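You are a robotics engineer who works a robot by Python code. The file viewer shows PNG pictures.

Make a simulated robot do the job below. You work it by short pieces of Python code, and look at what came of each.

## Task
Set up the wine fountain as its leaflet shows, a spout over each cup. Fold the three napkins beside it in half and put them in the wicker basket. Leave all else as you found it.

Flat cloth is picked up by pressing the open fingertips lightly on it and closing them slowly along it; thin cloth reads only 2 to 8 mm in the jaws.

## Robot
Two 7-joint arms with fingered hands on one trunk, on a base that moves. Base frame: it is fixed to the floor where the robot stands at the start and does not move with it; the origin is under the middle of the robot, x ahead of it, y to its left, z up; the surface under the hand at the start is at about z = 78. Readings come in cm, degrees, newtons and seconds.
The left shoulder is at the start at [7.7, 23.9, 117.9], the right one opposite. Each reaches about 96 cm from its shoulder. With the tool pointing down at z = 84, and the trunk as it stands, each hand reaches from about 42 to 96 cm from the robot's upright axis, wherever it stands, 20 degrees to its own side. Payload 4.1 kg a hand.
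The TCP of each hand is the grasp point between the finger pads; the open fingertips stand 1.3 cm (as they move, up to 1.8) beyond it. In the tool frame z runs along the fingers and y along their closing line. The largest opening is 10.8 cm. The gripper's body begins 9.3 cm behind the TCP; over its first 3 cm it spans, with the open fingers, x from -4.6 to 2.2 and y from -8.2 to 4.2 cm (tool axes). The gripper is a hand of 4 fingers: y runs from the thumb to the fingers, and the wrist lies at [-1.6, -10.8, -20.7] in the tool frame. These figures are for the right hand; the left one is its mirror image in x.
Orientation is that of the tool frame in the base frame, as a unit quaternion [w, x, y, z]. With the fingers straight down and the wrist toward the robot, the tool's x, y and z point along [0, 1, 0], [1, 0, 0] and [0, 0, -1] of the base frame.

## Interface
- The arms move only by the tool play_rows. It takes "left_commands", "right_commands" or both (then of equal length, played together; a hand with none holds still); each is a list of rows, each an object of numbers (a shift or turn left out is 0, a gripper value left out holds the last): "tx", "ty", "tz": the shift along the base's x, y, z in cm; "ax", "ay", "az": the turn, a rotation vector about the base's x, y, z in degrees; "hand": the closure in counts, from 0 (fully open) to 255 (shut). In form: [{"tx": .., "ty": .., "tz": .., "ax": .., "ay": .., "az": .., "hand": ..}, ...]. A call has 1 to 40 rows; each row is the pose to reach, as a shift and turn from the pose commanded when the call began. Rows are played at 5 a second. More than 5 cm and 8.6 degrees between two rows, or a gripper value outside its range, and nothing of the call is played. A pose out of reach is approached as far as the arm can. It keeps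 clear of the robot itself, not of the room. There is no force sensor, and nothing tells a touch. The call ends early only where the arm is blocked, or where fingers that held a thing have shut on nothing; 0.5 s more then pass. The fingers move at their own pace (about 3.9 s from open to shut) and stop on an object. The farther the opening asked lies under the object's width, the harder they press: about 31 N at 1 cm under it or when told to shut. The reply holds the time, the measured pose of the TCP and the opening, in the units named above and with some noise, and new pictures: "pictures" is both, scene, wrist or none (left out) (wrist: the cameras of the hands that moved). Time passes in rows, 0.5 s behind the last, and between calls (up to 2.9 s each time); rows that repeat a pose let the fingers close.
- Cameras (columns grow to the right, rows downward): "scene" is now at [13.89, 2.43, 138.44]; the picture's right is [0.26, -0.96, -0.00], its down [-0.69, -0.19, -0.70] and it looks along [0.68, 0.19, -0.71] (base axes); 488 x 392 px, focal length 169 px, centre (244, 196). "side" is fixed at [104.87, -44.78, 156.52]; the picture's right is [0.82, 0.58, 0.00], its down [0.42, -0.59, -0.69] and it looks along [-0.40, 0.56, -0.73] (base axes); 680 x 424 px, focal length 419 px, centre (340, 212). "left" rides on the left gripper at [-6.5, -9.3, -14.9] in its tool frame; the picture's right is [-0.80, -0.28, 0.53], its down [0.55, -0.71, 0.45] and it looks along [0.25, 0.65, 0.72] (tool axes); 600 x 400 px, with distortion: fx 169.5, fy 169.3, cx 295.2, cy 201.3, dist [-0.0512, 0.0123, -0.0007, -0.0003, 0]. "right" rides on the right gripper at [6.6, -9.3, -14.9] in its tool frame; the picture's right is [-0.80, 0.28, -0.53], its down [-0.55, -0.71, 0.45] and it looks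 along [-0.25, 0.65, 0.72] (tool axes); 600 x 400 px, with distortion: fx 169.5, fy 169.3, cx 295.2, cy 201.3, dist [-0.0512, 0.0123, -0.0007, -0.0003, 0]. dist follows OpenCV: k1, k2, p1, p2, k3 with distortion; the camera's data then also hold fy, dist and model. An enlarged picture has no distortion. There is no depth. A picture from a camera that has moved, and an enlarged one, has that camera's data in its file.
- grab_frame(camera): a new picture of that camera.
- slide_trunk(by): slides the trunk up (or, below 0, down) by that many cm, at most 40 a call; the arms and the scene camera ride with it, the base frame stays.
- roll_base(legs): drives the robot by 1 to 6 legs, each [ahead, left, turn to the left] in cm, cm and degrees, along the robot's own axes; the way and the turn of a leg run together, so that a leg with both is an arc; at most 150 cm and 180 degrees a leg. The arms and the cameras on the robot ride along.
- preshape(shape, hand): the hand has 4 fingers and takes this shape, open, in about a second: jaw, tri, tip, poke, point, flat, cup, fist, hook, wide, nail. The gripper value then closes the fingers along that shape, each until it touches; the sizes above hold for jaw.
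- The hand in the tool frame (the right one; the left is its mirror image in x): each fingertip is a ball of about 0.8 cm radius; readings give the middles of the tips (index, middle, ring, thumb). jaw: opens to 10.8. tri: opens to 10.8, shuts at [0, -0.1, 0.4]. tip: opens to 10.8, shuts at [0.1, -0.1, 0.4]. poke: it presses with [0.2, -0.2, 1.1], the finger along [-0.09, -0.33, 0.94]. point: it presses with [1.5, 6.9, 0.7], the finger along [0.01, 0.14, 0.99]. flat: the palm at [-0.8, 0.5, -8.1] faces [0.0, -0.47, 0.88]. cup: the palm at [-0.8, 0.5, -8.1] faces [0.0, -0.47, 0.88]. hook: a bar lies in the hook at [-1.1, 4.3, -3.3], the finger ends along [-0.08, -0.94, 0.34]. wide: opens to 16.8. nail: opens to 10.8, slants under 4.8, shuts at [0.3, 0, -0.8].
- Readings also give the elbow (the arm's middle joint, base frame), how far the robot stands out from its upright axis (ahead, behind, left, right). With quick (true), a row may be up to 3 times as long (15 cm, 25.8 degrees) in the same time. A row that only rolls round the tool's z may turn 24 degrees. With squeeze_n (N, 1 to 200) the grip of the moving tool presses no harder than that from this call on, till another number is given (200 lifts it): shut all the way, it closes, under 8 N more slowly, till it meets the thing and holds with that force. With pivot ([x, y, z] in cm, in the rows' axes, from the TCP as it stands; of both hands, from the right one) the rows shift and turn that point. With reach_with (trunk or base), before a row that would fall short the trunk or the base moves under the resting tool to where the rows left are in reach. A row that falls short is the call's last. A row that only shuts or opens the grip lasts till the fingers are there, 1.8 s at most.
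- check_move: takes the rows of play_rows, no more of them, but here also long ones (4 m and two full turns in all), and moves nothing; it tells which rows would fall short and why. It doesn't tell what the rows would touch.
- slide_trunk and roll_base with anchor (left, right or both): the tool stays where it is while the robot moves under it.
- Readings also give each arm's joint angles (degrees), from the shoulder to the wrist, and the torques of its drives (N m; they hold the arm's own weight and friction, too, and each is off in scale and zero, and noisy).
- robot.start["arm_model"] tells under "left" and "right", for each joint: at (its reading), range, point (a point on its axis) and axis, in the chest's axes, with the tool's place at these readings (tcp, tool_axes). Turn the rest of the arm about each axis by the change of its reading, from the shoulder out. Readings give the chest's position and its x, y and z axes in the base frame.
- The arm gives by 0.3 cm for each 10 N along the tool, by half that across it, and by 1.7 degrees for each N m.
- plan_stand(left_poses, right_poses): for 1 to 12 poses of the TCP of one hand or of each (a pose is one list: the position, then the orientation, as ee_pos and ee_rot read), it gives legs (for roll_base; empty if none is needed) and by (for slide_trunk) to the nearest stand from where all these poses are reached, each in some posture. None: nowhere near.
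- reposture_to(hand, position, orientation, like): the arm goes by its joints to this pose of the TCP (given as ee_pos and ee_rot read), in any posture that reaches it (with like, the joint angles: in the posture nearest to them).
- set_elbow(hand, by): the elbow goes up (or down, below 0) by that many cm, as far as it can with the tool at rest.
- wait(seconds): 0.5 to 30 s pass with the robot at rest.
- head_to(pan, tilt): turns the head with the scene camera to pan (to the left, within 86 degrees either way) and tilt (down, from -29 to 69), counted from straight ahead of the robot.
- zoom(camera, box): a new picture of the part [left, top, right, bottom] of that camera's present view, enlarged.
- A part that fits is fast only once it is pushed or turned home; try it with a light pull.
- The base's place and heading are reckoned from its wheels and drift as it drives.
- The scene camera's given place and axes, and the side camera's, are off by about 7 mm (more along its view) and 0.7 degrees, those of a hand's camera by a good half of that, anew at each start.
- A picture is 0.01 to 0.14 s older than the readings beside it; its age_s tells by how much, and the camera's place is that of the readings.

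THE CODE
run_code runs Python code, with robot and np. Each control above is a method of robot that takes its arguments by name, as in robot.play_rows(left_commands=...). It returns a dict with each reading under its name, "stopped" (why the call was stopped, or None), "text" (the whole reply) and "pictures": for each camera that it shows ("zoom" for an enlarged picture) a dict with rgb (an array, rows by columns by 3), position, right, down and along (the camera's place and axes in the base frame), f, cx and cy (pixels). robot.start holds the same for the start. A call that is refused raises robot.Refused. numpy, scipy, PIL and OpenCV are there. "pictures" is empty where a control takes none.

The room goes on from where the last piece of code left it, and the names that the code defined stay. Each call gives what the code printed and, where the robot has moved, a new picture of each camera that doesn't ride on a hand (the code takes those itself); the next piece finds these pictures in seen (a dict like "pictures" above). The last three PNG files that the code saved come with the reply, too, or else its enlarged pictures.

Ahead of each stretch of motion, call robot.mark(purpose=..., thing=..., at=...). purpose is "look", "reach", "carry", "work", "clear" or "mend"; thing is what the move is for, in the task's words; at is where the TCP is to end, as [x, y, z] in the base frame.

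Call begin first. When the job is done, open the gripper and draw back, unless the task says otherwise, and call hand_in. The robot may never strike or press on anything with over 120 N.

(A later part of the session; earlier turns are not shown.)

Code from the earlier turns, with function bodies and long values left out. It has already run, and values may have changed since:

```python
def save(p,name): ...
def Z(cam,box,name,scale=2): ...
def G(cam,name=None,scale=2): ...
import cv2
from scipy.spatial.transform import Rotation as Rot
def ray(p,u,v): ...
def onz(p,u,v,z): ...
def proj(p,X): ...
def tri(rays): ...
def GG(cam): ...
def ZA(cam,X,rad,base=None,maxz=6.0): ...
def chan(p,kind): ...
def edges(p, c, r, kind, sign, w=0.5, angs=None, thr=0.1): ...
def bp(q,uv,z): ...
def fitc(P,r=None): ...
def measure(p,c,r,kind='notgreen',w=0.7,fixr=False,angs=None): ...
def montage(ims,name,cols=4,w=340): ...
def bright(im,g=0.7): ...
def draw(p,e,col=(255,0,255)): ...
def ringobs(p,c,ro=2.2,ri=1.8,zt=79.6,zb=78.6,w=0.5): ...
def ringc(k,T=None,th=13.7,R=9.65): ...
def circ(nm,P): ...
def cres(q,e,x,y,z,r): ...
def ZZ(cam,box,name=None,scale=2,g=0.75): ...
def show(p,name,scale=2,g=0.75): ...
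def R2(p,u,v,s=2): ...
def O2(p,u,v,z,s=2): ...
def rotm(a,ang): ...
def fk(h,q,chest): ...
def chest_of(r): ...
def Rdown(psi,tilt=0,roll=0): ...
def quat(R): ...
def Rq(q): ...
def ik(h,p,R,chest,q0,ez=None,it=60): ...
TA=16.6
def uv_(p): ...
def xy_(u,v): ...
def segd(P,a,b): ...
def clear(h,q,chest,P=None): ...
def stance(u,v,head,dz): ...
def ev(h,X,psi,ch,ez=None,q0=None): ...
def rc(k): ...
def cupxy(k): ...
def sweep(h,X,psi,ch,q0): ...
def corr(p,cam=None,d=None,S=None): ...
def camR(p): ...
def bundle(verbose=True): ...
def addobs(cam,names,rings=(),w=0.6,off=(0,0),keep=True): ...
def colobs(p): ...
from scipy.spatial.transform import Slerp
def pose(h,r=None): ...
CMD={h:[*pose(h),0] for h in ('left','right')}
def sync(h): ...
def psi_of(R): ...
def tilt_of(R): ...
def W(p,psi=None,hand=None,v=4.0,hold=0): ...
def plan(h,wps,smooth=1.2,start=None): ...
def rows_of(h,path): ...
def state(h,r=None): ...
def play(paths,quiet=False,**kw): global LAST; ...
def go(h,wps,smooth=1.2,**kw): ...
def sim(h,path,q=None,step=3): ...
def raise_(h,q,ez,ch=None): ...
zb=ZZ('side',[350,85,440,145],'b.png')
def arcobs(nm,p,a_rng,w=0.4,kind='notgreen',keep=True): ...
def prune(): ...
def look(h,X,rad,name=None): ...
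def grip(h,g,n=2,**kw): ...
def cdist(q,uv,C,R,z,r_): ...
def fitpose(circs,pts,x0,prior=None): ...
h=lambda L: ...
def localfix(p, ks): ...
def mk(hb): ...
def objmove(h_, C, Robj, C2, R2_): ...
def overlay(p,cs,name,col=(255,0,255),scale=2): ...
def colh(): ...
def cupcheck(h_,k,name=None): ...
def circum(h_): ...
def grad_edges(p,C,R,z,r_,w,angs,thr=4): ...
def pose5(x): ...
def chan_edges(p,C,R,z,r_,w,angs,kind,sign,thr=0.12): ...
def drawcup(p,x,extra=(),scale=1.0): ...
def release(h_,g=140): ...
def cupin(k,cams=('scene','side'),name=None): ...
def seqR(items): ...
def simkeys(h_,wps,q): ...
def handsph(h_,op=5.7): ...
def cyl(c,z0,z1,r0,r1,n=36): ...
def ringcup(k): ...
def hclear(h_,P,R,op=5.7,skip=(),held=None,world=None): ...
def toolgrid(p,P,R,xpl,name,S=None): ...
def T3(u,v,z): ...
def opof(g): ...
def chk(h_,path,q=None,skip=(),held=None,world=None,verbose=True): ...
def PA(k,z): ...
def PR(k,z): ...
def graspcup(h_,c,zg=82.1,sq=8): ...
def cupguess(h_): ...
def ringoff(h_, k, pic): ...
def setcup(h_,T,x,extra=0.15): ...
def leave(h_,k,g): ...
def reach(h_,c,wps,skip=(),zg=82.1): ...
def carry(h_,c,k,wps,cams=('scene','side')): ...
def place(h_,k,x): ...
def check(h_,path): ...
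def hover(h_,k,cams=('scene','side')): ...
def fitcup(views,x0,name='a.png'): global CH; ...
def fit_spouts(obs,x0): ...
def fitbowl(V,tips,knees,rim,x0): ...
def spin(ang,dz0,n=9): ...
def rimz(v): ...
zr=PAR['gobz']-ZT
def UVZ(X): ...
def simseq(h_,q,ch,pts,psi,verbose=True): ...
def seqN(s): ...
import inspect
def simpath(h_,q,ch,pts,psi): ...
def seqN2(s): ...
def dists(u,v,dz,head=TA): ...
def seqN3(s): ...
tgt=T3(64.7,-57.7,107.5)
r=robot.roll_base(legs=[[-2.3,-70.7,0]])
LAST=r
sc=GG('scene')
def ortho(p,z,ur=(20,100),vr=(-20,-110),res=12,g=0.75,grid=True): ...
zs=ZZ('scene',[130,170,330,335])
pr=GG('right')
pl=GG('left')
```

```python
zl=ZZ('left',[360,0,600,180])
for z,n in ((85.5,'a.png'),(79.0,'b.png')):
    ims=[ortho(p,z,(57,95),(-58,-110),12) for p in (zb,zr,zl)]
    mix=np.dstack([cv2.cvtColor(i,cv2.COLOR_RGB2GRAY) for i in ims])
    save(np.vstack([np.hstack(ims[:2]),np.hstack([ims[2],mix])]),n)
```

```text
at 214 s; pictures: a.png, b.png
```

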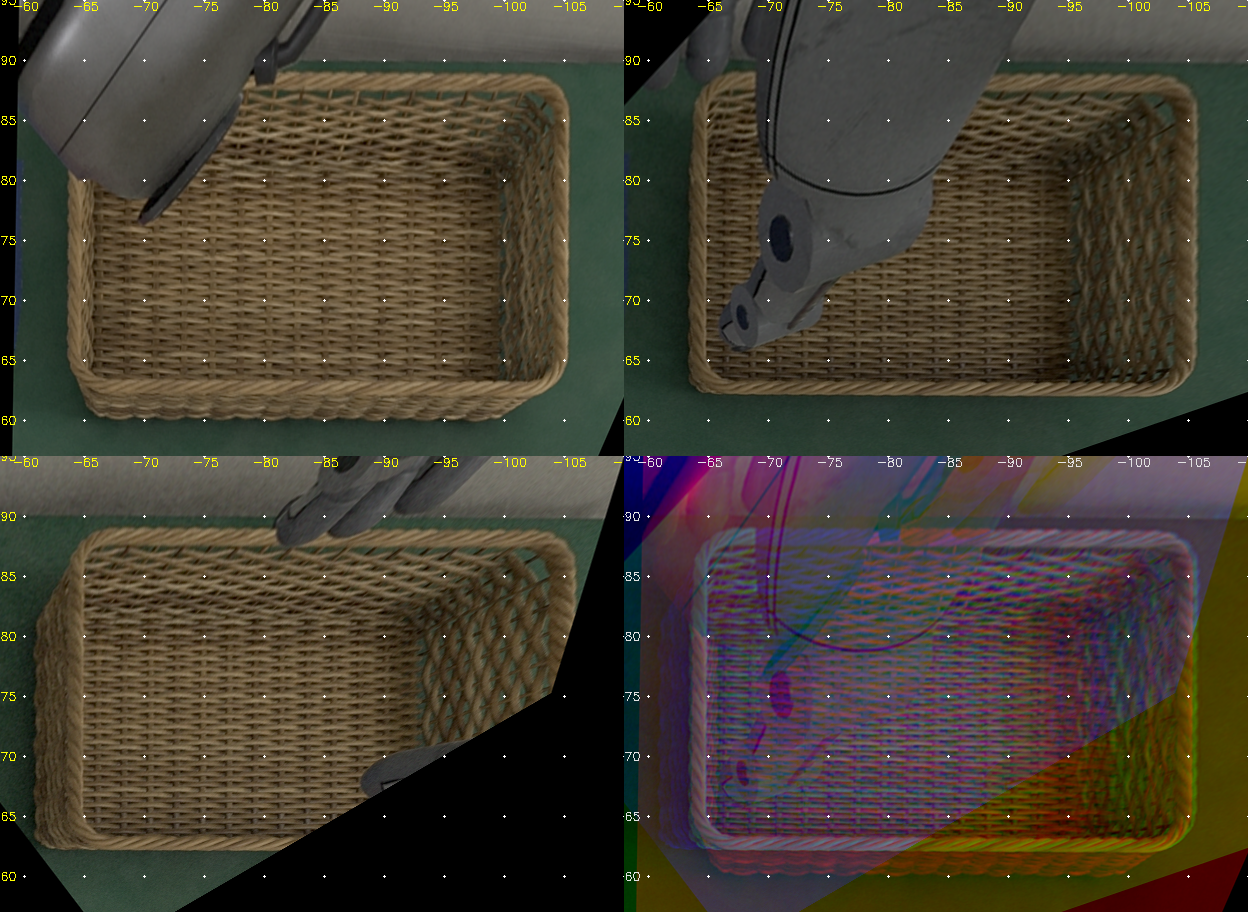

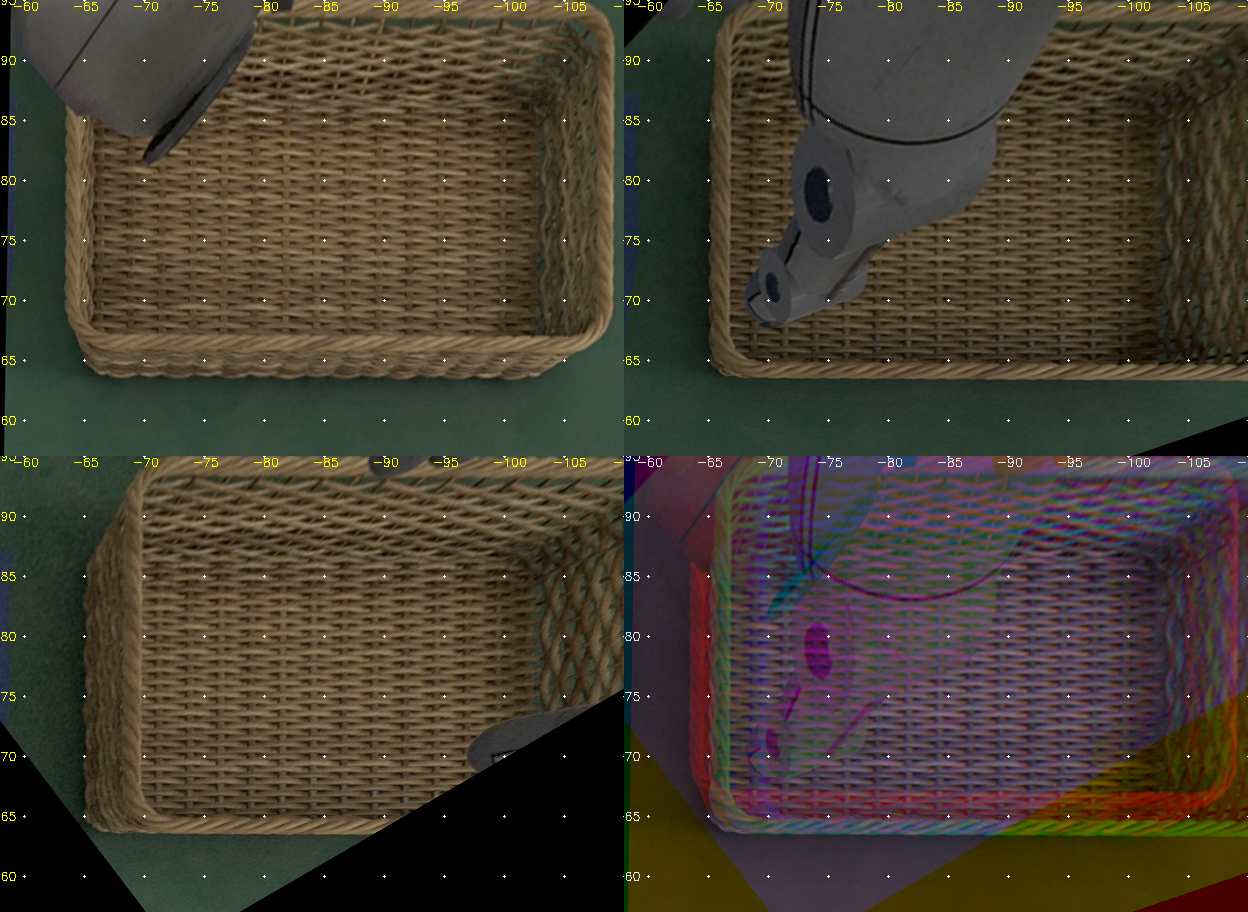

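```python
def napmask(im,col):
    f=cv2.GaussianBlur(im,(0,0),1.0).astype(float); R_,G_,B_=f[...,0],f[...,1],f[...,2]
    m={'red':R_>G_*1.15,'blue':B_>G_*1.15,'cream':(R_>0.92*G_)&(G_>100)&(B_>0.72*G_)&(R_>1.08*B_)}[col].astype(np.uint8)
    m=cv2.morphologyEx(m,cv2.MORPH_OPEN,np.ones((5,5),np.uint8)); n,lab,s,_=cv2.connectedComponentsWithStats(m)
    return lab==1+np.argmax(s[1:,4])
def napinfo(p,col,res=12):
    im=ortho(p,78.3,(20,100),(-20,-110),res,grid=False); m=napmask(im,col)
    ys,xs=np.nonzero(m); u=100-ys/res; v=-20-xs/res
    cu,cv_=u.mean(),v.mean(); 
    out=dict(c=(round(cu,2),round(cv_,2)),area=round(m.sum()/res**2))
    mid=np.abs(u-cu)<0.7; vl,vr=v[mid].max(),v[mid].min(); out['v']=(round(vl,2),round(vr,2))
    for vv in (vl-2.7,(vl+vr)/2+6,(vl+vr)/2,(vl+vr)/2-6,vr+2.7):
        k=np.abs(v-vv)<0.1; out[round(vv,1)]=(round(u[k].min(),2),round(u[k].max(),2),round((u[k].min()+u[k].max())/2,2))
    return out
for c,p in (('red',zs),('cream',zs),('blue',pr),('blue',pl)): print(c,napinfo(p,c))
ch=chest_of(LAST)
def seqN4(s):
    d=s*11.4; B=-84.4
    bk=[(68,B+d,95),(81.5,B+d,81.5),(81.5,B+d,88),(76,B+4+d,94)]
    o=[(54,-43.7+d,93),(42.5,-43.7+d,83),(41.6,-43.7+d,79),(42.5,-43.7+d,82.5),(54,-47+d,94),(57,-75+d,97),(60,B+d,97)]+bk
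    o+=[(56,-77+d,93),(43,-76.5+d,83),(41.7,-76.5+d,79),(42.7,-76.5+d,82.5),(54,-81+d,94),(60,B+d,97)]+bk
    o+=[(75,-56+d,94),(74.5,-44.8+d,84),(74.5,-44.8+d,79),(73,-44.8+d,90),(66,-55+d,99),(60,-76+d,100),(61,B+d,98)]+bk
    return o
for yaw in (0,5):
    for h_,sg in (('left',1),('right',-1)):
        q,we,mm,mc,Q=simpath(h_,np.array(LAST[h_+'_joint angles']),ch,seqN4(sg),TA-sg*yaw)
        print(yaw,f'{h_[0]} e{we:.1f} min{Q.min(0).round(0)} max{Q.max(0).round(0)} c{mc:.0f}')
```

```text
red {'c': (np.float64(78.51), np.float64(-87.2)), 'area': 1128, 'v': (np.float64(-63.58), np.float64(-109.08)), np.float64(-66.3): (np.float64(64.75), np.float64(85.67), np.float64(75.21)), np.float64(-80.3): (np.float64(64.33), np.float64(94.5), np.float64(79.42)), np.float64(-86.3): (np.float64(64.17), np.float64(95.42), np.float64(79.79)), np.float64(-92.3): (np.float64(64.25), np.float64(95.58), np.float64(79.92)), np.float64(-106.4): (np.float64(66.67), np.float64(95.25), np.float64(80.96))}
cream {'c': (np.float64(41.55), np.float64(-76.5)), 'area': 791, 'v': (np.float64(-62.25), np.float64(-90.92)), np.float64(-65.0): (np.float64(28.42), np.float64(56.33), np.float64(42.38)), np.float64(-70.6): (np.float64(28.42), np.float64(56.08), np.float64(42.25)), np.float64(-76.6): (np.float64(27.75), np.float64(56.25), np.float64(42.0)), np.float64(-82.6): (np.float64(25.67), np.float64(55.25), np.float64(40.46)), np.float64(-88.2): (np.float64(25.33), np.float64(54.5), np.float64(39.92))}
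blue {'c': (np.float64(74.73), np.float64(-44.75)), 'area': 773, 'v': (np.float64(-30.75), np.float64(-59.17)), np.float64(-33.4): (np.float64(61.33), np.float64(89.08), np.float64(75.21)), np.float64(-39.0): (np.float64(61.5), np.float64(88.92), np.float64(75.21)), np.float64(-45.0): (np.float64(60.92), np.float64(89.17), np.float64(75.04)), np.float64(-51.0): (np.float64(60.58), np.float64(88.17), np.float64(74.38)), np.float64(-56.5): (np.float64(59.67), np.float64(87.58), np.float64(73.62))}
blue {'c': (np.float64(74.71), np.float64(-44.66)), 'area': 768, 'v': (np.float64(-30.75), np.float64(-59.0)), np.float64(-33.4): (np.float64(61.42), np.float64(88.92), np.float64(75.17)), np.float64(-38.9): (np.float64(61.5), np.float64(88.75), np.float64(75.12)), np.float64(-44.9): (np.float64(61.0), np.float64(89.08), np.float64(75.04)), np.float64(-50.9): (np.float64(60.67), np.float64(88.25), np.float64(74.46)), np.float64(-56.3): (np.float64(59.75), np.float64(87.58), np.float64(73.67))}
0 l e0.0 min[  -1.    4. -102.   54.  -30. -108.   70.] max[ 58.  88. -63. 141.  34. -42. 107.] c9
0 r e0.0 min[  57.  -10. -147.   71.  -21.  -88.  131.] max[ 109.   73. -119.  139.   44.  -20.  165.] c41
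5 l e0.0 min[  -3.    6. -101.   56.  -31. -105.   64.] max[ 58.  89. -63. 141.  34. -39. 103.] c8
5 r e0.0 min[  57.   -8. -147.   72.  -25.  -87.  128.] max[ 109.   74. -119.  138.   43.  -16.  162.] c42
at 214 s; pictures: none, as the robot has not moved
```

```python
im=ortho(zs,78.3,(20,100),(-20,-110),12,grid=False); f=cv2.GaussianBlur(im,(0,0),1.0).astype(float)
m=(f[...,0]>1.15*f[...,1]); m[:,int(40*12):]=False; m[:int(41*12)]=False
ys,xs=np.nonzero(m); u=100-ys/12; v=-20-xs/12
k=np.abs(u-41.6)<0.7; print('red v',v[k].max(),v[k].min())
for vv in (-32.3,-38,-43.7,-50,-55.2):
    k=np.abs(v-vv)<0.1; print(vv,u[k].min().round(2),u[k].max().round(2),((u[k].min()+u[k].max())/2).round(2))
YL,YR=TA-3,TA+3
def plan2(wl,wr,smooth=1.2):
    """two hands on one clock: wl, wr are equally long lists of W()"""
    T=[0]; S={}
    for h_,ws in (('left',wl),('right',wr)):
        p,R,g=CMD[h_]; S[h_]=([p],[R],[g])
    for a,b in zip(wl,wr):
        dt=0.3
        for h_,w in (('left',a),('right',b)):
            P,Rs,Gs=S[h_]; R2_=Rs[-1] if w['R'] is None else w['R']; g2=Gs[-1] if w['hand'] is None else w['hand']
            ang=np.degrees(np.linalg.norm(Rot.from_matrix(R2_@Rs[-1].T).as_rotvec()))
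            dt=max(dt,np.linalg.norm(w['p']-P[-1])/w['v'],ang/7.5); P.append(w['p']);Rs.append(R2_);Gs.append(g2)
        T.append(T[-1]+dt)
    T=np.array(T); n=int(np.ceil(T[-1]+smooth-1e-6)); T=T*(n-smooth)/T[-1]; out={}
    for h_,(P,Rs,Gs) in S.items():
        sl=Slerp(T,Rot.from_matrix(np.array(Rs))); P=np.array(P); o=[]
        for i in range(1,n+1):
            ts=np.clip(np.linspace(i-smooth,i,9),0,T[-1])
            o.append((np.array([np.interp(ts,T,P[:,k]).mean() for k in range(3)]),sl(ts).mean().as_matrix(),float(np.interp(ts,T,Gs).mean())))
        out[h_]=o
    return out
def check2(P):
    t=robot.check_move(**{h_+'_commands':rows_of(h_,P[h_]) for h_ in P})['text']; print(t[:300]); return t
RL,RR=(41.6,-32.4),(41.85,-55.1)
P=plan2([W(T3(54,RL[1],93),YL,v=3.5),W(T3(RL[0]+1,RL[1],83),v=3.5),W(T3(*RL,80.1),v=1.5)],
        [W(T3(54,RR[1]-1,93),YR,hand=183,v=3.5),W(T3(RR[0]+1,RR[1],83),v=3.5),W(T3(*RR,80.1),v=1.5)])
t=check2(P); print(len(P['left']))
if t.startswith('every'):
    robot.mark(purpose='reach',thing='red napkin',at=[float(x) for x in T3(*RR,79.2)])
    r=play(P)
    look('side',T3(41.6,-43.7,82),22,'a.png'); show(GG('right'),'b.png'); show(GG('left'),'c.png')
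```

```text
red v -29.5 -57.833333333333336
-32.3 27.58 55.5 41.54
-38 28.17 56.0 42.08
-43.7 28.0 56.33 42.17
-50 28.17 55.75 41.96
-55.2 27.67 55.75 41.71
every row is in reach
left fingertips at the last pose, as now bent (base frame): [[52.3, -19.3, 79.7], [52.0, -17.4, 79.7], [47.7, -16.6, 86.1], [45.9, -19.5, 79.8]]
right fingertips at the last pose, as now bent (base frame): [[60.0, -38.4, 79.7], [60.6, -40.1, 79.7], [61.3, -41.8, 80.1], [51.5, -
13
left t 217.8 pos [ 49.09 -19.08  80.08] err [-0.03  0.09 -0.02] psi 13.3 tilt [-0.07 -0.09] open 4.75 
   q [-2.0, 72.4, -72.8, 123.2, -29.9, -49.5, 100.8] elbow uvz [17. -6.] 119.4 clr [26. 21. 21. 24. 22. 32.] 
   tau [4.17, 11.96, 3.64, 6.13, -0.92, -0.27, -0.28] tips [[-0.98, 3.08, 0.36], [0.92, 3.27, 0.31], [2.72, -0.78, -6.03], [0.25, -3.23, 0.34]] stopped None
right t 217.8 pos [ 55.84 -40.78  80.13] err [-0.01  0.07  0.03] psi 19.5 tilt [0.23 0.12] open 4.82 
   q [57.6, 3.8, -121.6, 111.1, 14.0, -98.7, 138.6] elbow uvz [ 49. -84.] 111.3 clr [73. 66. 50. 47. 48. 43.] 
   tau [12.88, -0.37, 6.35, 4.94, -1.55, -0.5, -0.02] tips [[0.77, 3.2, 0.38], [-0.94, 3.24, 0.46], [-2.79, 3.25, 0.0], [-0.19, -3.16, 0.28]] stopped None
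at 218 s; pictures: scene, side, a.png, b.png, c.png
```

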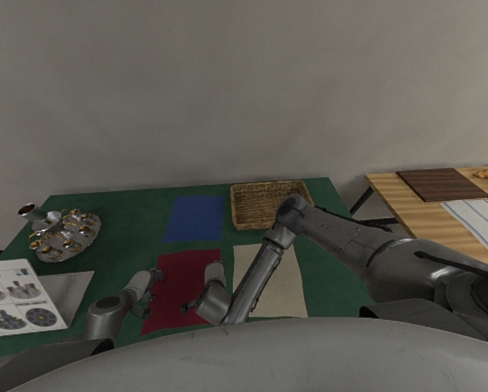

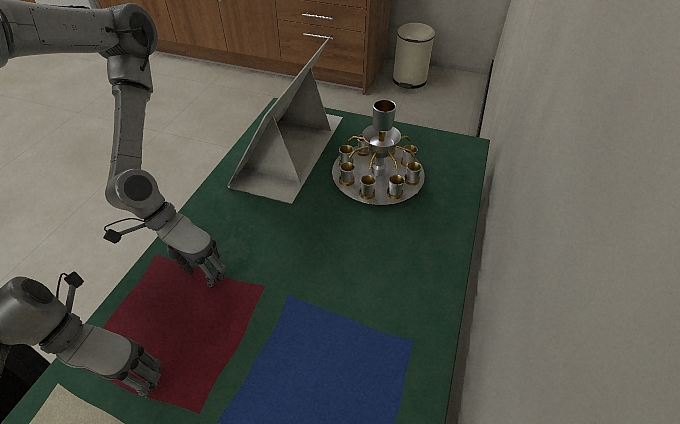

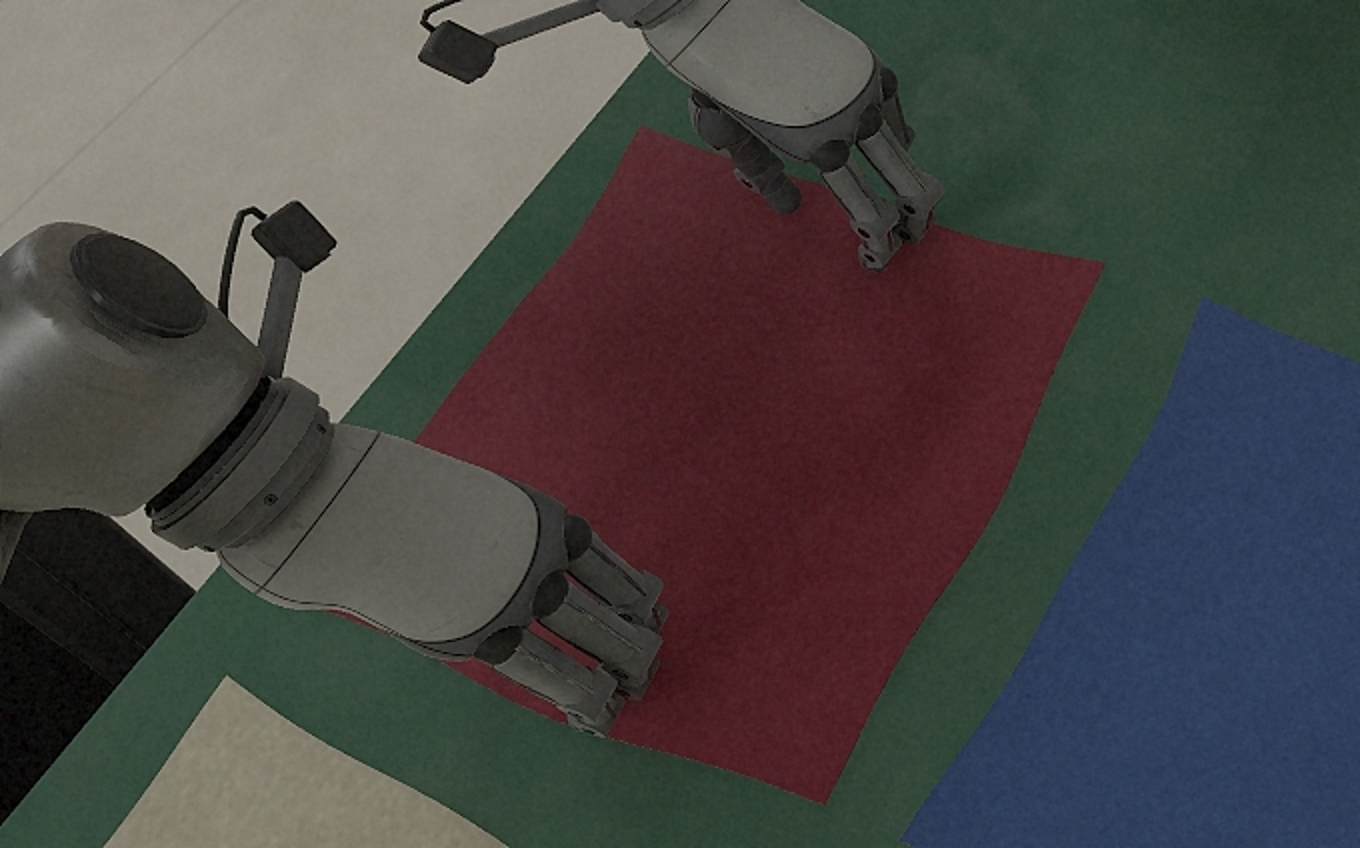

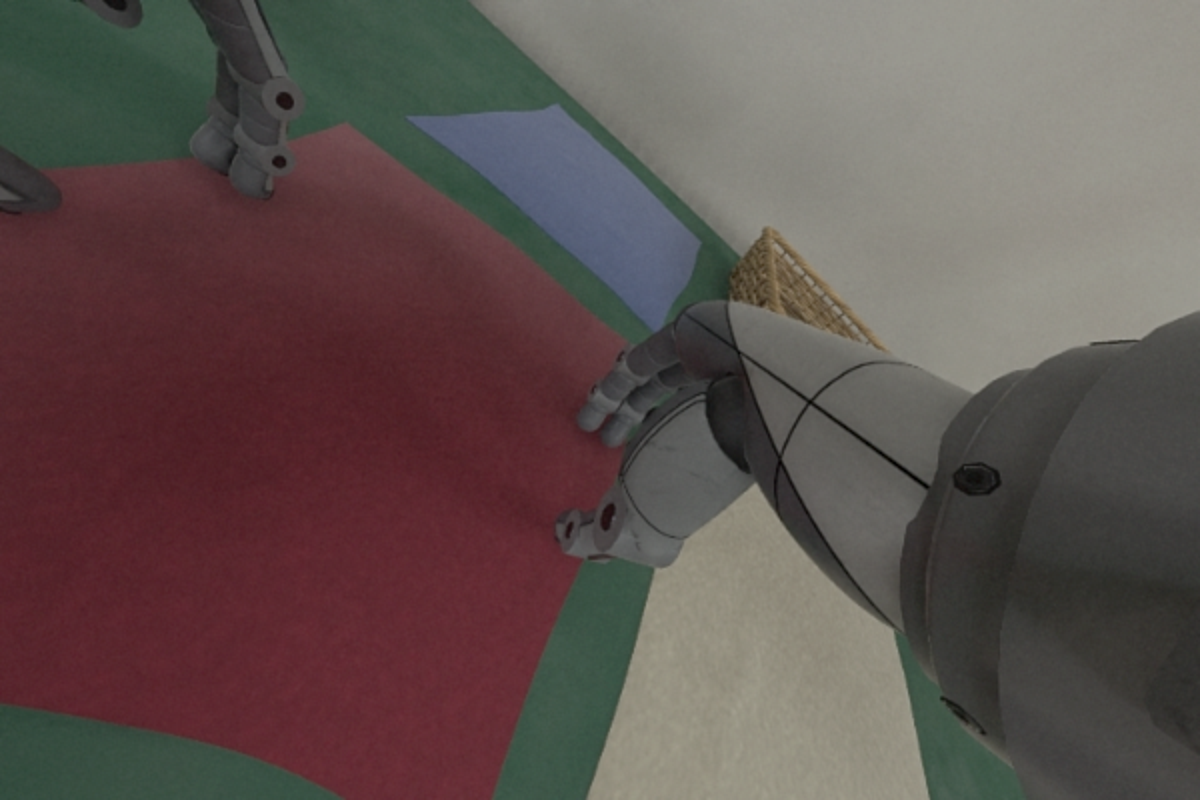

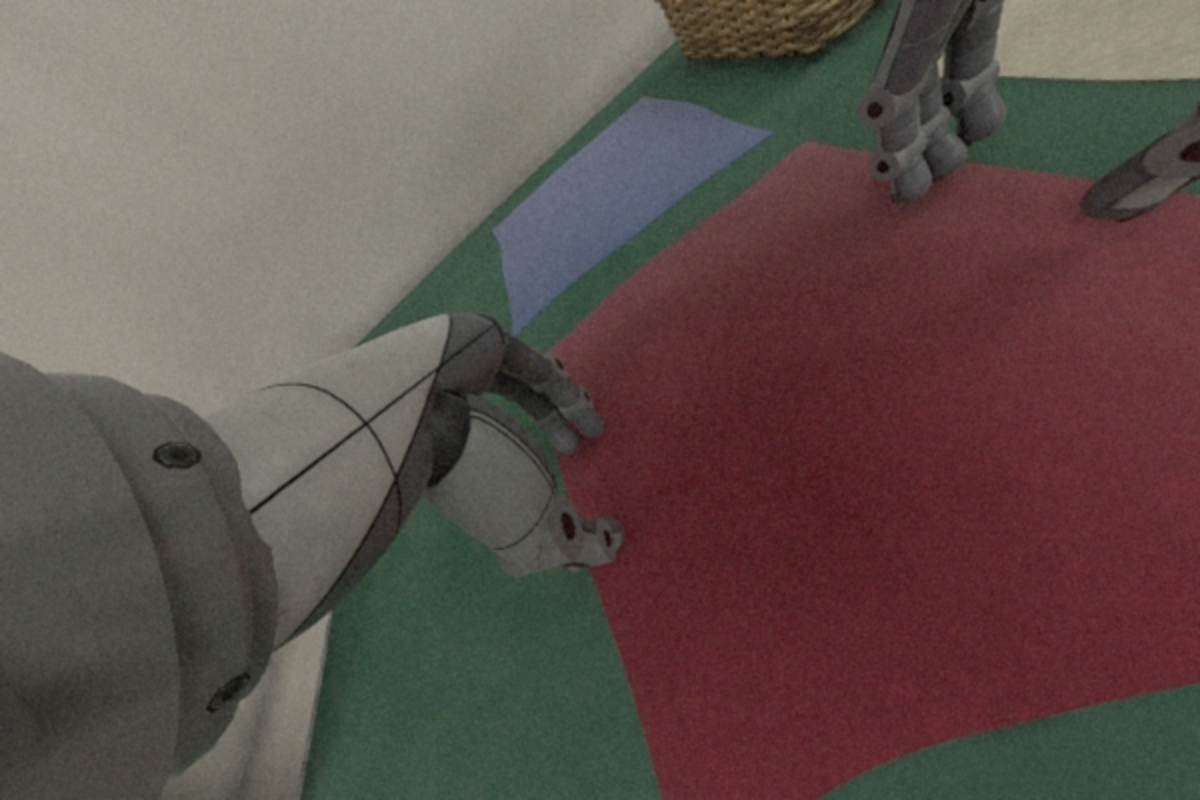

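```python
def force(h_,r0,r1):
    q=np.array(r1[h_+'_joint angles']); t,R,pts,axs=fk(h_,q,chest_of(r1))
    J=np.cross(axs,t-pts)/100; d=np.array(r1[h_+'_joint torques'])-np.array(r0[h_+'_joint torques'])
    w=np.array([1,1,1,1,4,4,4.]); F=np.linalg.lstsq(J*w[:,None],d*w,rcond=None)[0]
    return np.r_[uv_(F),F[2]].round(1)
r0=LAST
ZP=79.2
P=plan2([W(T3(*RL,ZP),v=0.45)],[W(T3(*RR,ZP),v=0.45)],smooth=1.0)
r=play(P)
for h_ in ('left','right'): print(h_,'push',force(h_,r0,r))
look('right',T3(*RL,79.5),6,'a.png'); look('left',T3(*RR,79.5),6,'b.png')
```

```text
left t 218.7 pos [ 49.14 -19.09  79.31] err [0.02 0.08 0.11] psi 13.3 tilt [ 0.04 -0.32] open 4.79 
   q [-2.3, 71.4, -72.6, 121.6, -30.6, -48.7, 101.1] elbow uvz [17. -6.] 118.8 clr [26. 21. 20. 24. 22. 32.] 
   tau [2.16, 12.51, 3.31, 4.56, -0.57, -0.26, -0.23] tips [[-0.98, 3.08, 0.36], [0.92, 3.27, 0.31], [2.72, -0.78, -6.03], [0.25, -3.23, 0.34]] stopped None
right t 218.7 pos [ 55.82 -40.84  79.34] err [-0.03  0.01  0.14] psi 19.5 tilt [ 0.19 -0.13] open 4.85 
   q [56.9, 3.6, -122.2, 109.7, 13.4, -97.9, 138.6] elbow uvz [ 49. -84.] 110.9 clr [73. 66. 50. 47. 48. 43.] 
   tau [11.23, -1.3, 4.93, 4.49, -0.94, -0.41, 0.11] tips [[0.77, 3.2, 0.38], [-0.94, 3.24, 0.46], [-2.79, 3.25, 0.0], [-0.19, -3.16, 0.28]] stopped None
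left push [-1.3  0.9 -2.3]
right push [-1.5 -1.  -2. ]
at 219 s; pictures: scene, side, a.png, b.png
```

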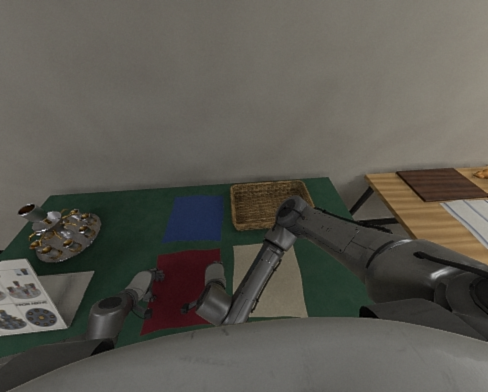

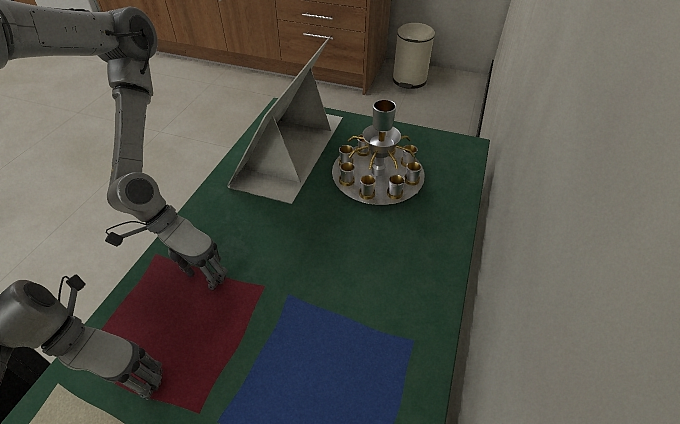

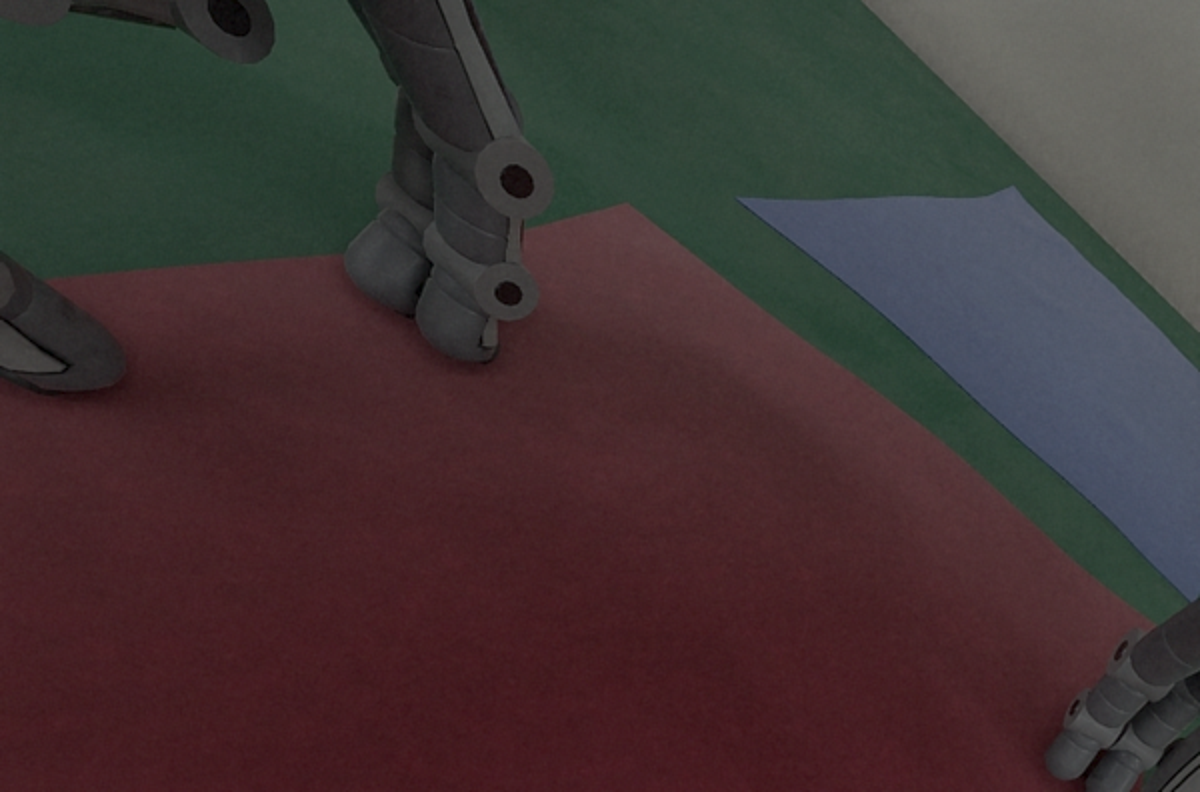

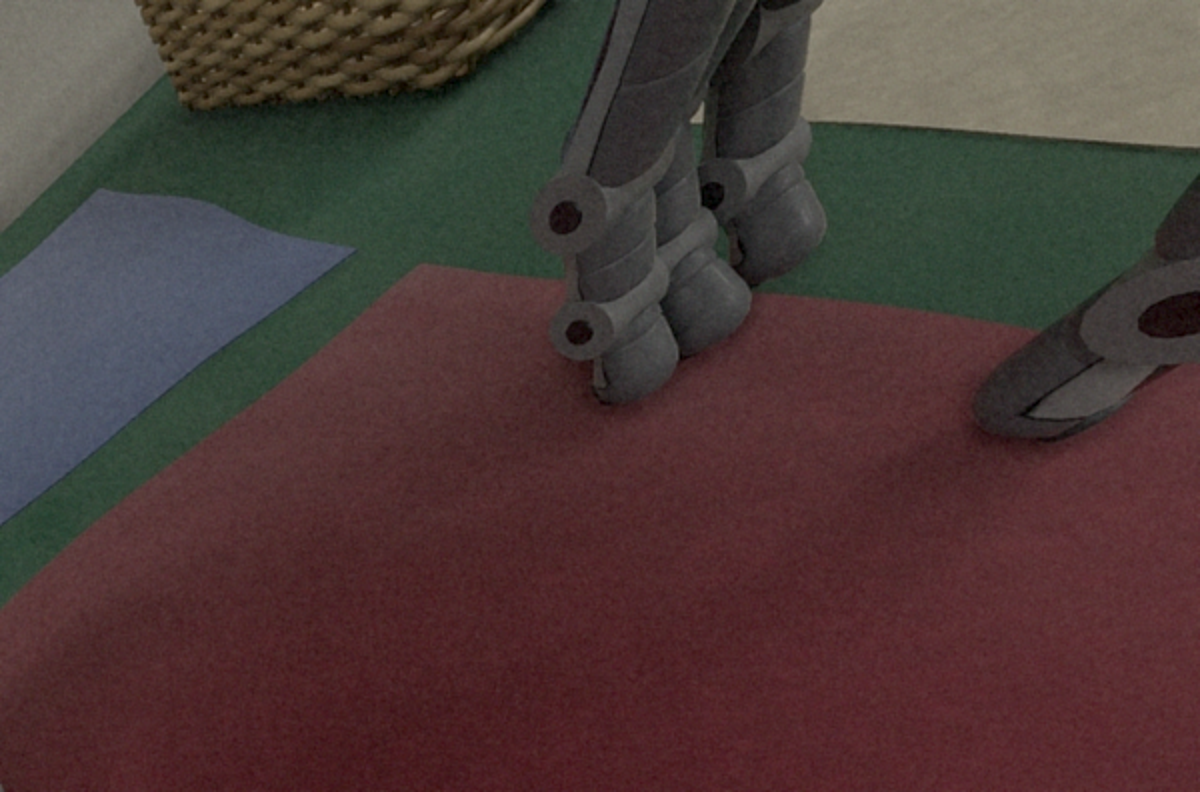

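```python
cntL=lambda o:142+(4.75-o)/0.0403
cntR=lambda o:183+(4.82-o)/0.066
def closing(PLp,PRp,RLm,RRm):
    ops=[4.35,3.93,3.5,3.08,2.65,2.22,1.8,1.38]
    return {'left':[(PLp,RLm,cntL(o)) for o in ops]+[(PLp,RLm,255)]*2,'right':[(PRp,RRm,cntR(o)) for o in ops]+[(PRp,RRm,255)]*2}
ZP=79.0
RLm,RRm=Rdown(YL,-0.2),Rdown(YR,-1.0)
a,b=T3(*RL,ZP),T3(*RR,ZP)
C=closing(a,b,RLm,RRm)
P={'left':[(a,RLm,142)]+C['left'],'right':[(b,RRm,183)]+C['right']}
robot.mark(purpose='reach',thing='red napkin',at=[float(x) for x in b])
r=play(P,squeeze_n=15)
for h_ in ('left','right'): print(h_,'push',force(h_,r0,r))
print(r['text'][-300:])
look('right',T3(*RL,79.5),9,'a.png'); look('left',T3(*RR,79.5),9,'b.png'); look('side',T3(41.6,-43.7,80),22,'c.png')
```

```text
!! time_s: 220.5
left_ee_pos: [49.32, -19.09, 79.32]
left_ee_rot: [0.005, 0.619, 0.785, 0.002]
left_opening: 3.96
left_shape: tri
left_fingertips: [[-1.01, 2.66, 0.37], [0.92, 2.76, 0.39], [2.72, -0.78, -6.03], [0.29, -2.77, 0.25]]
left_joint angles: [-2.4, 71.3, -72.3, 121.5, -30.9, -48.6, 101.4]
left_joint torques: [3.99, 12.06, 3.55, 5.83, -0.84, -0.27, -0.31]
left_elbow: [18.1, -0.8, 118.7]
right_ee_pos: [56.01, -40.76, 79.27]
right_ee_rot: [0.008, 0.577, 0.817, 0.008]
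right_opening: 2.67
right_shape: wide
right_fingertips: [[0.84, 1.97, 0.41], [-0.95, 2.13, 0.4], [-2.71, 1.71, 0.01], [0.04, -1.55, 0.19]]
right_joint angles: [55.6, 3.6, -121.8, 109.0, 11.8, -99.2, 137.3]
right_joint torques: [11.17, -1.2, 4.99, 4.96, -1.03, -0.08, 0.01]
right_elbow: [70.6, -66.8, 110.2]
left joints allow a turn about the tool's z of: [320.0, -70.0]
right joints allow a turn about the tool's z of: [40.0, -220.0]
trunk travel left (down, up): [-84.5, 9.5]
robot x, y, heading: [28.66, -59.39, 16.5]
stands out: [47.0, 29.0, 67.0, 31.0]
chest position: [28.88, -59.13, 133.78]
chest axes: [[0.9576, 0.288, -0.0022], [-0.288, 0.9576, -0.002], [0.0015, 0.0026, 1.0]]
head pan, tilt: [-6.1, 50.1]
stopped in row 3 (left hand): the held thing left the tool; the commanded pose is now the measured one
left t 220.5 pos [ 49.32 -19.09  79.32] err [0.2  0.08 0.32] psi 13.5 tilt [-0.17 -0.59] open 3.96 
   q [-2.4, 71.3, -72.3, 121.5, -30.9, -48.6, 101.4] elbow uvz [17. -6.] 118.7 clr [26. 21. 20. 24. 22. 32.] 
   tau [3.99, 12.06, 3.55, 5.83, -0.84, -0.27, -0.31] tips [[-1.01, 2.66, 0.37], [0.92, 2.76, 0.39], [2.72, -0.78, -6.03], [0.29, -2.77, 0.25]] stopped stopped in row 3 (left hand): the held thing left the tool; the commanded pose is now the measured one
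right t 220.5 pos [ 56.01 -40.76  79.27] err [0.16 0.09 0.27] psi 19.5 tilt [ 0.22 -1.28] open 2.67 
   q [55.6, 3.6, -121.8, 109.0, 11.8, -99.2, 137.3] elbow uvz [ 49. -84.] 110.2 clr [73. 66. 49. 47. 48. 43.] 
   tau [11.17, -1.2, 4.99, 4.96, -1.03, -0.08, 0.01] tips [[0.84, 1.97, 0.41], [-0.95, 2.13, 0.4], [-2.71, 1.71, 0.01], [0.04, -1.55, 0.19]] stopped stopped in row 3 (left hand): the held thing left the tool; the commanded pose is now the measured one
left push [-0.   0.1 -0.7]
right push [-1.9 -0.1 -2.5]
.5]
stands out: [47.0, 29.0, 67.0, 31.0]
chest position: [28.88, -59.13, 133.78]
chest axes: [[0.9576, 0.288, -0.0022], [-0.288, 0.9576, -0.002], [0.0015, 0.0026, 1.0]]
head pan, tilt: [-6.1, 50.1]
stopped in row 3 (left hand): the held thing left the tool; the commanded pose is now the measured one
Traceback (most recent call last):
  File "code109", line 15, in <module>
    look('right',T3(*RL,79.5),9,'a.png'); look('left',T3(*RR,79.5),9,'b.png'); look('side',T3(41.6,-43.7,80),22,'c.png')
    ~~~~^^^^^^^^^^^^^^^^^^^^^^^^^^^^^^^^
  File "code25", line 6, in look
    p=ZA(h,X,rad); p['st']=CUR
                   ~^^^^^^
TypeError: 'NoneType' object does not support item assignment
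at 221 s; pictures: scene, side
```

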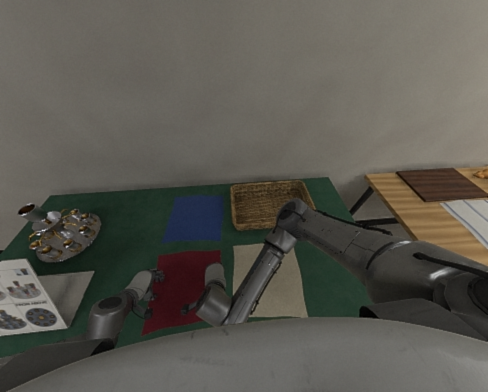

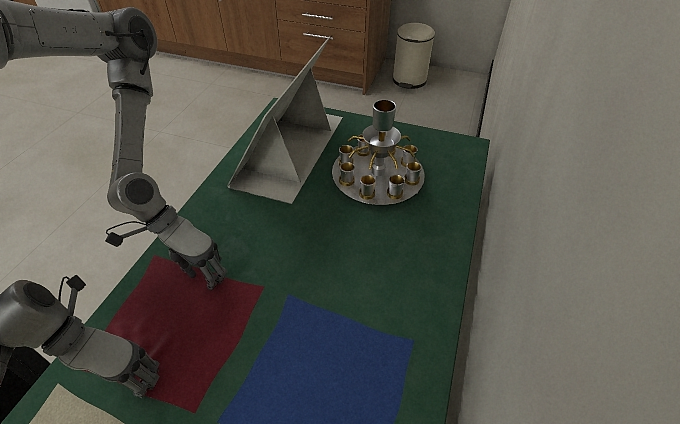

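```python
look('side',T3(41.6,-43.7,80),22,'a.png'); ZZ('right',[0,40,360,300],'b.png'); ZZ('left',[240,40,600,300],'c.png')
```

```text
at 221 s; pictures: a.png, b.png, c.png
```

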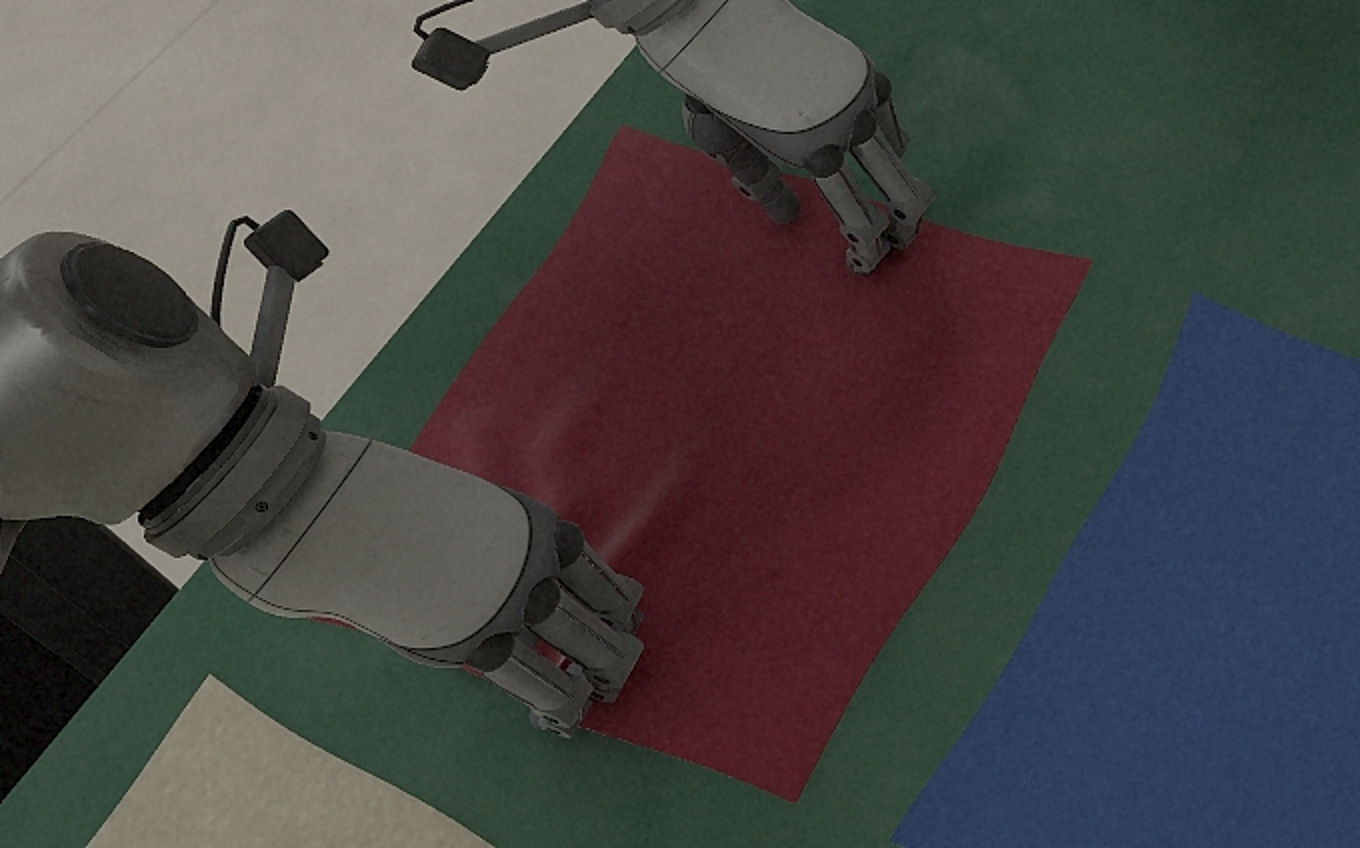

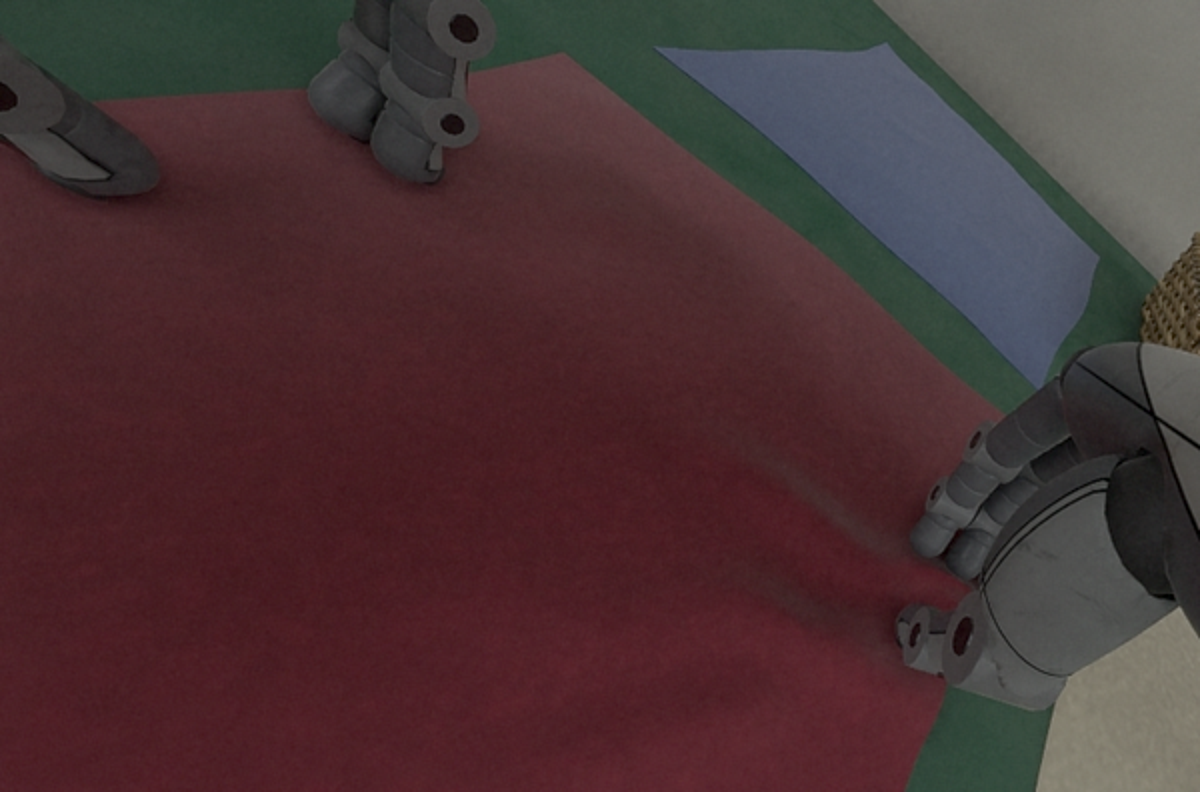

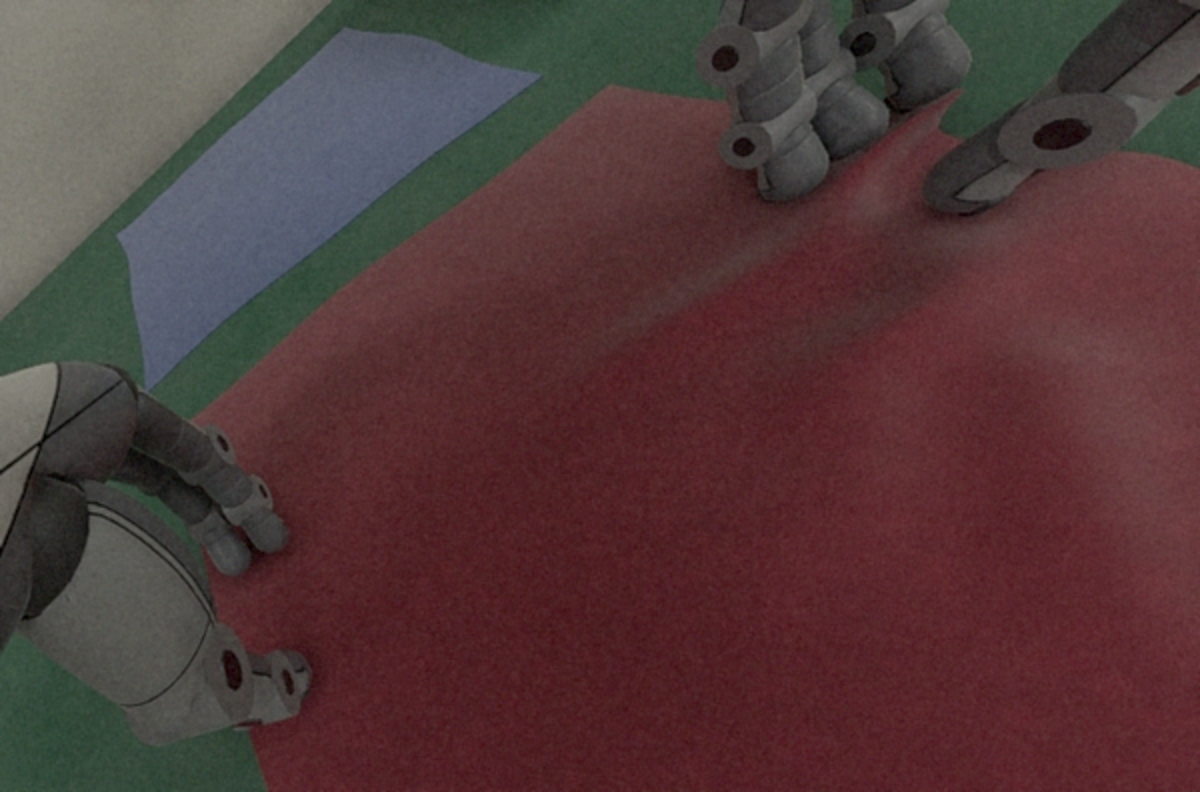

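```python
sync('left'); sync('right')
def pinch(a,b,Ra,Rb,pre=None,sq=15):
    """press (grip unchanged), then shut in one command"""
    global LAST
    P={'left':(pre['left'] if pre else [])+[(a,Ra,None)],'right':(pre['right'] if pre else [])+[(b,Rb,None)]}
    rows={}
    for h_ in P:
        rr=rows_of(h_,[(p,R,0 if g is None else g) for p,R,g in P[h_]])
        for x,(p,R,g) in zip(rr,P[h_]):
            if g is None: x.pop('hand')
        last=dict(rr[-1]); last['hand']=255.
        rows[h_+'_commands']=rr+[last,dict(last)]
    r=robot.play_rows(**rows,squeeze_n=sq); LAST=r
    CMD['left']=[a,Ra,255]; CMD['right']=[b,Rb,255]
    if r['stopped']: print('!!',r['stopped']); sync('left'); sync('right')
    for h_ in P: state(h_)
    return r
a=CMD['left'][0].copy(); b=CMD['right'][0].copy(); a[2]=79.05; b[2]=79.0
r=pinch(a,b,Rdown(YL,-1.4),Rdown(YR,-2.5))
look('side',T3(41.6,-43.7,80),22,'a.png'); ZZ('right',[0,40,360,300],'b.png'); ZZ('left',[240,40,600,300],'c.png')
```

```text
!! stopped in row 3 (left hand): the held thing left the tool; the commanded pose is now the measured one
left t 223.9 pos [ 49.27 -19.06  79.2 ] err [0. 0. 0.] psi 13.3 tilt [ 0.38 -1.18] open 0.0 
   q [-2.9, 71.0, -72.0, 121.1, -32.2, -48.8, 101.6] elbow uvz [17. -6.] 118.5 clr [26. 21. 20. 24. 22. 32.] 
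   tau [3.12, 11.64, 3.99, 5.55, -1.02, -0.33, -0.2] tips [[-0.89, -0.27, 0.11], [0.91, -0.44, 0.12], [2.8, -0.54, -7.0], [-0.09, -1.17, 0.13]] stopped stopped in row 3 (left hand): the held thing left the tool; the commanded pose is now the measured one
right t 223.9 pos [ 56.05 -40.73  79.22] err [0. 0. 0.] psi 19.6 tilt [ 0.92 -2.47] open 0.92 
   q [55.3, 3.4, -122.5, 108.7, 10.5, -99.8, 137.7] elbow uvz [ 48. -84.] 110.0 clr [73. 66. 50. 47. 48. 43.] 
   tau [11.47, -1.35, 6.2, 4.14, -1.29, -0.54, 0.07] tips [[0.83, 1.01, 0.34], [-0.94, 0.82, 0.22], [-2.75, 0.69, 0.01], [0.16, -0.25, 0.02]] stopped stopped in row 3 (left hand): the held thing left the tool; the commanded pose is now the measured one
at 224 s; pictures: scene, side, a.png, b.png, c.png
```

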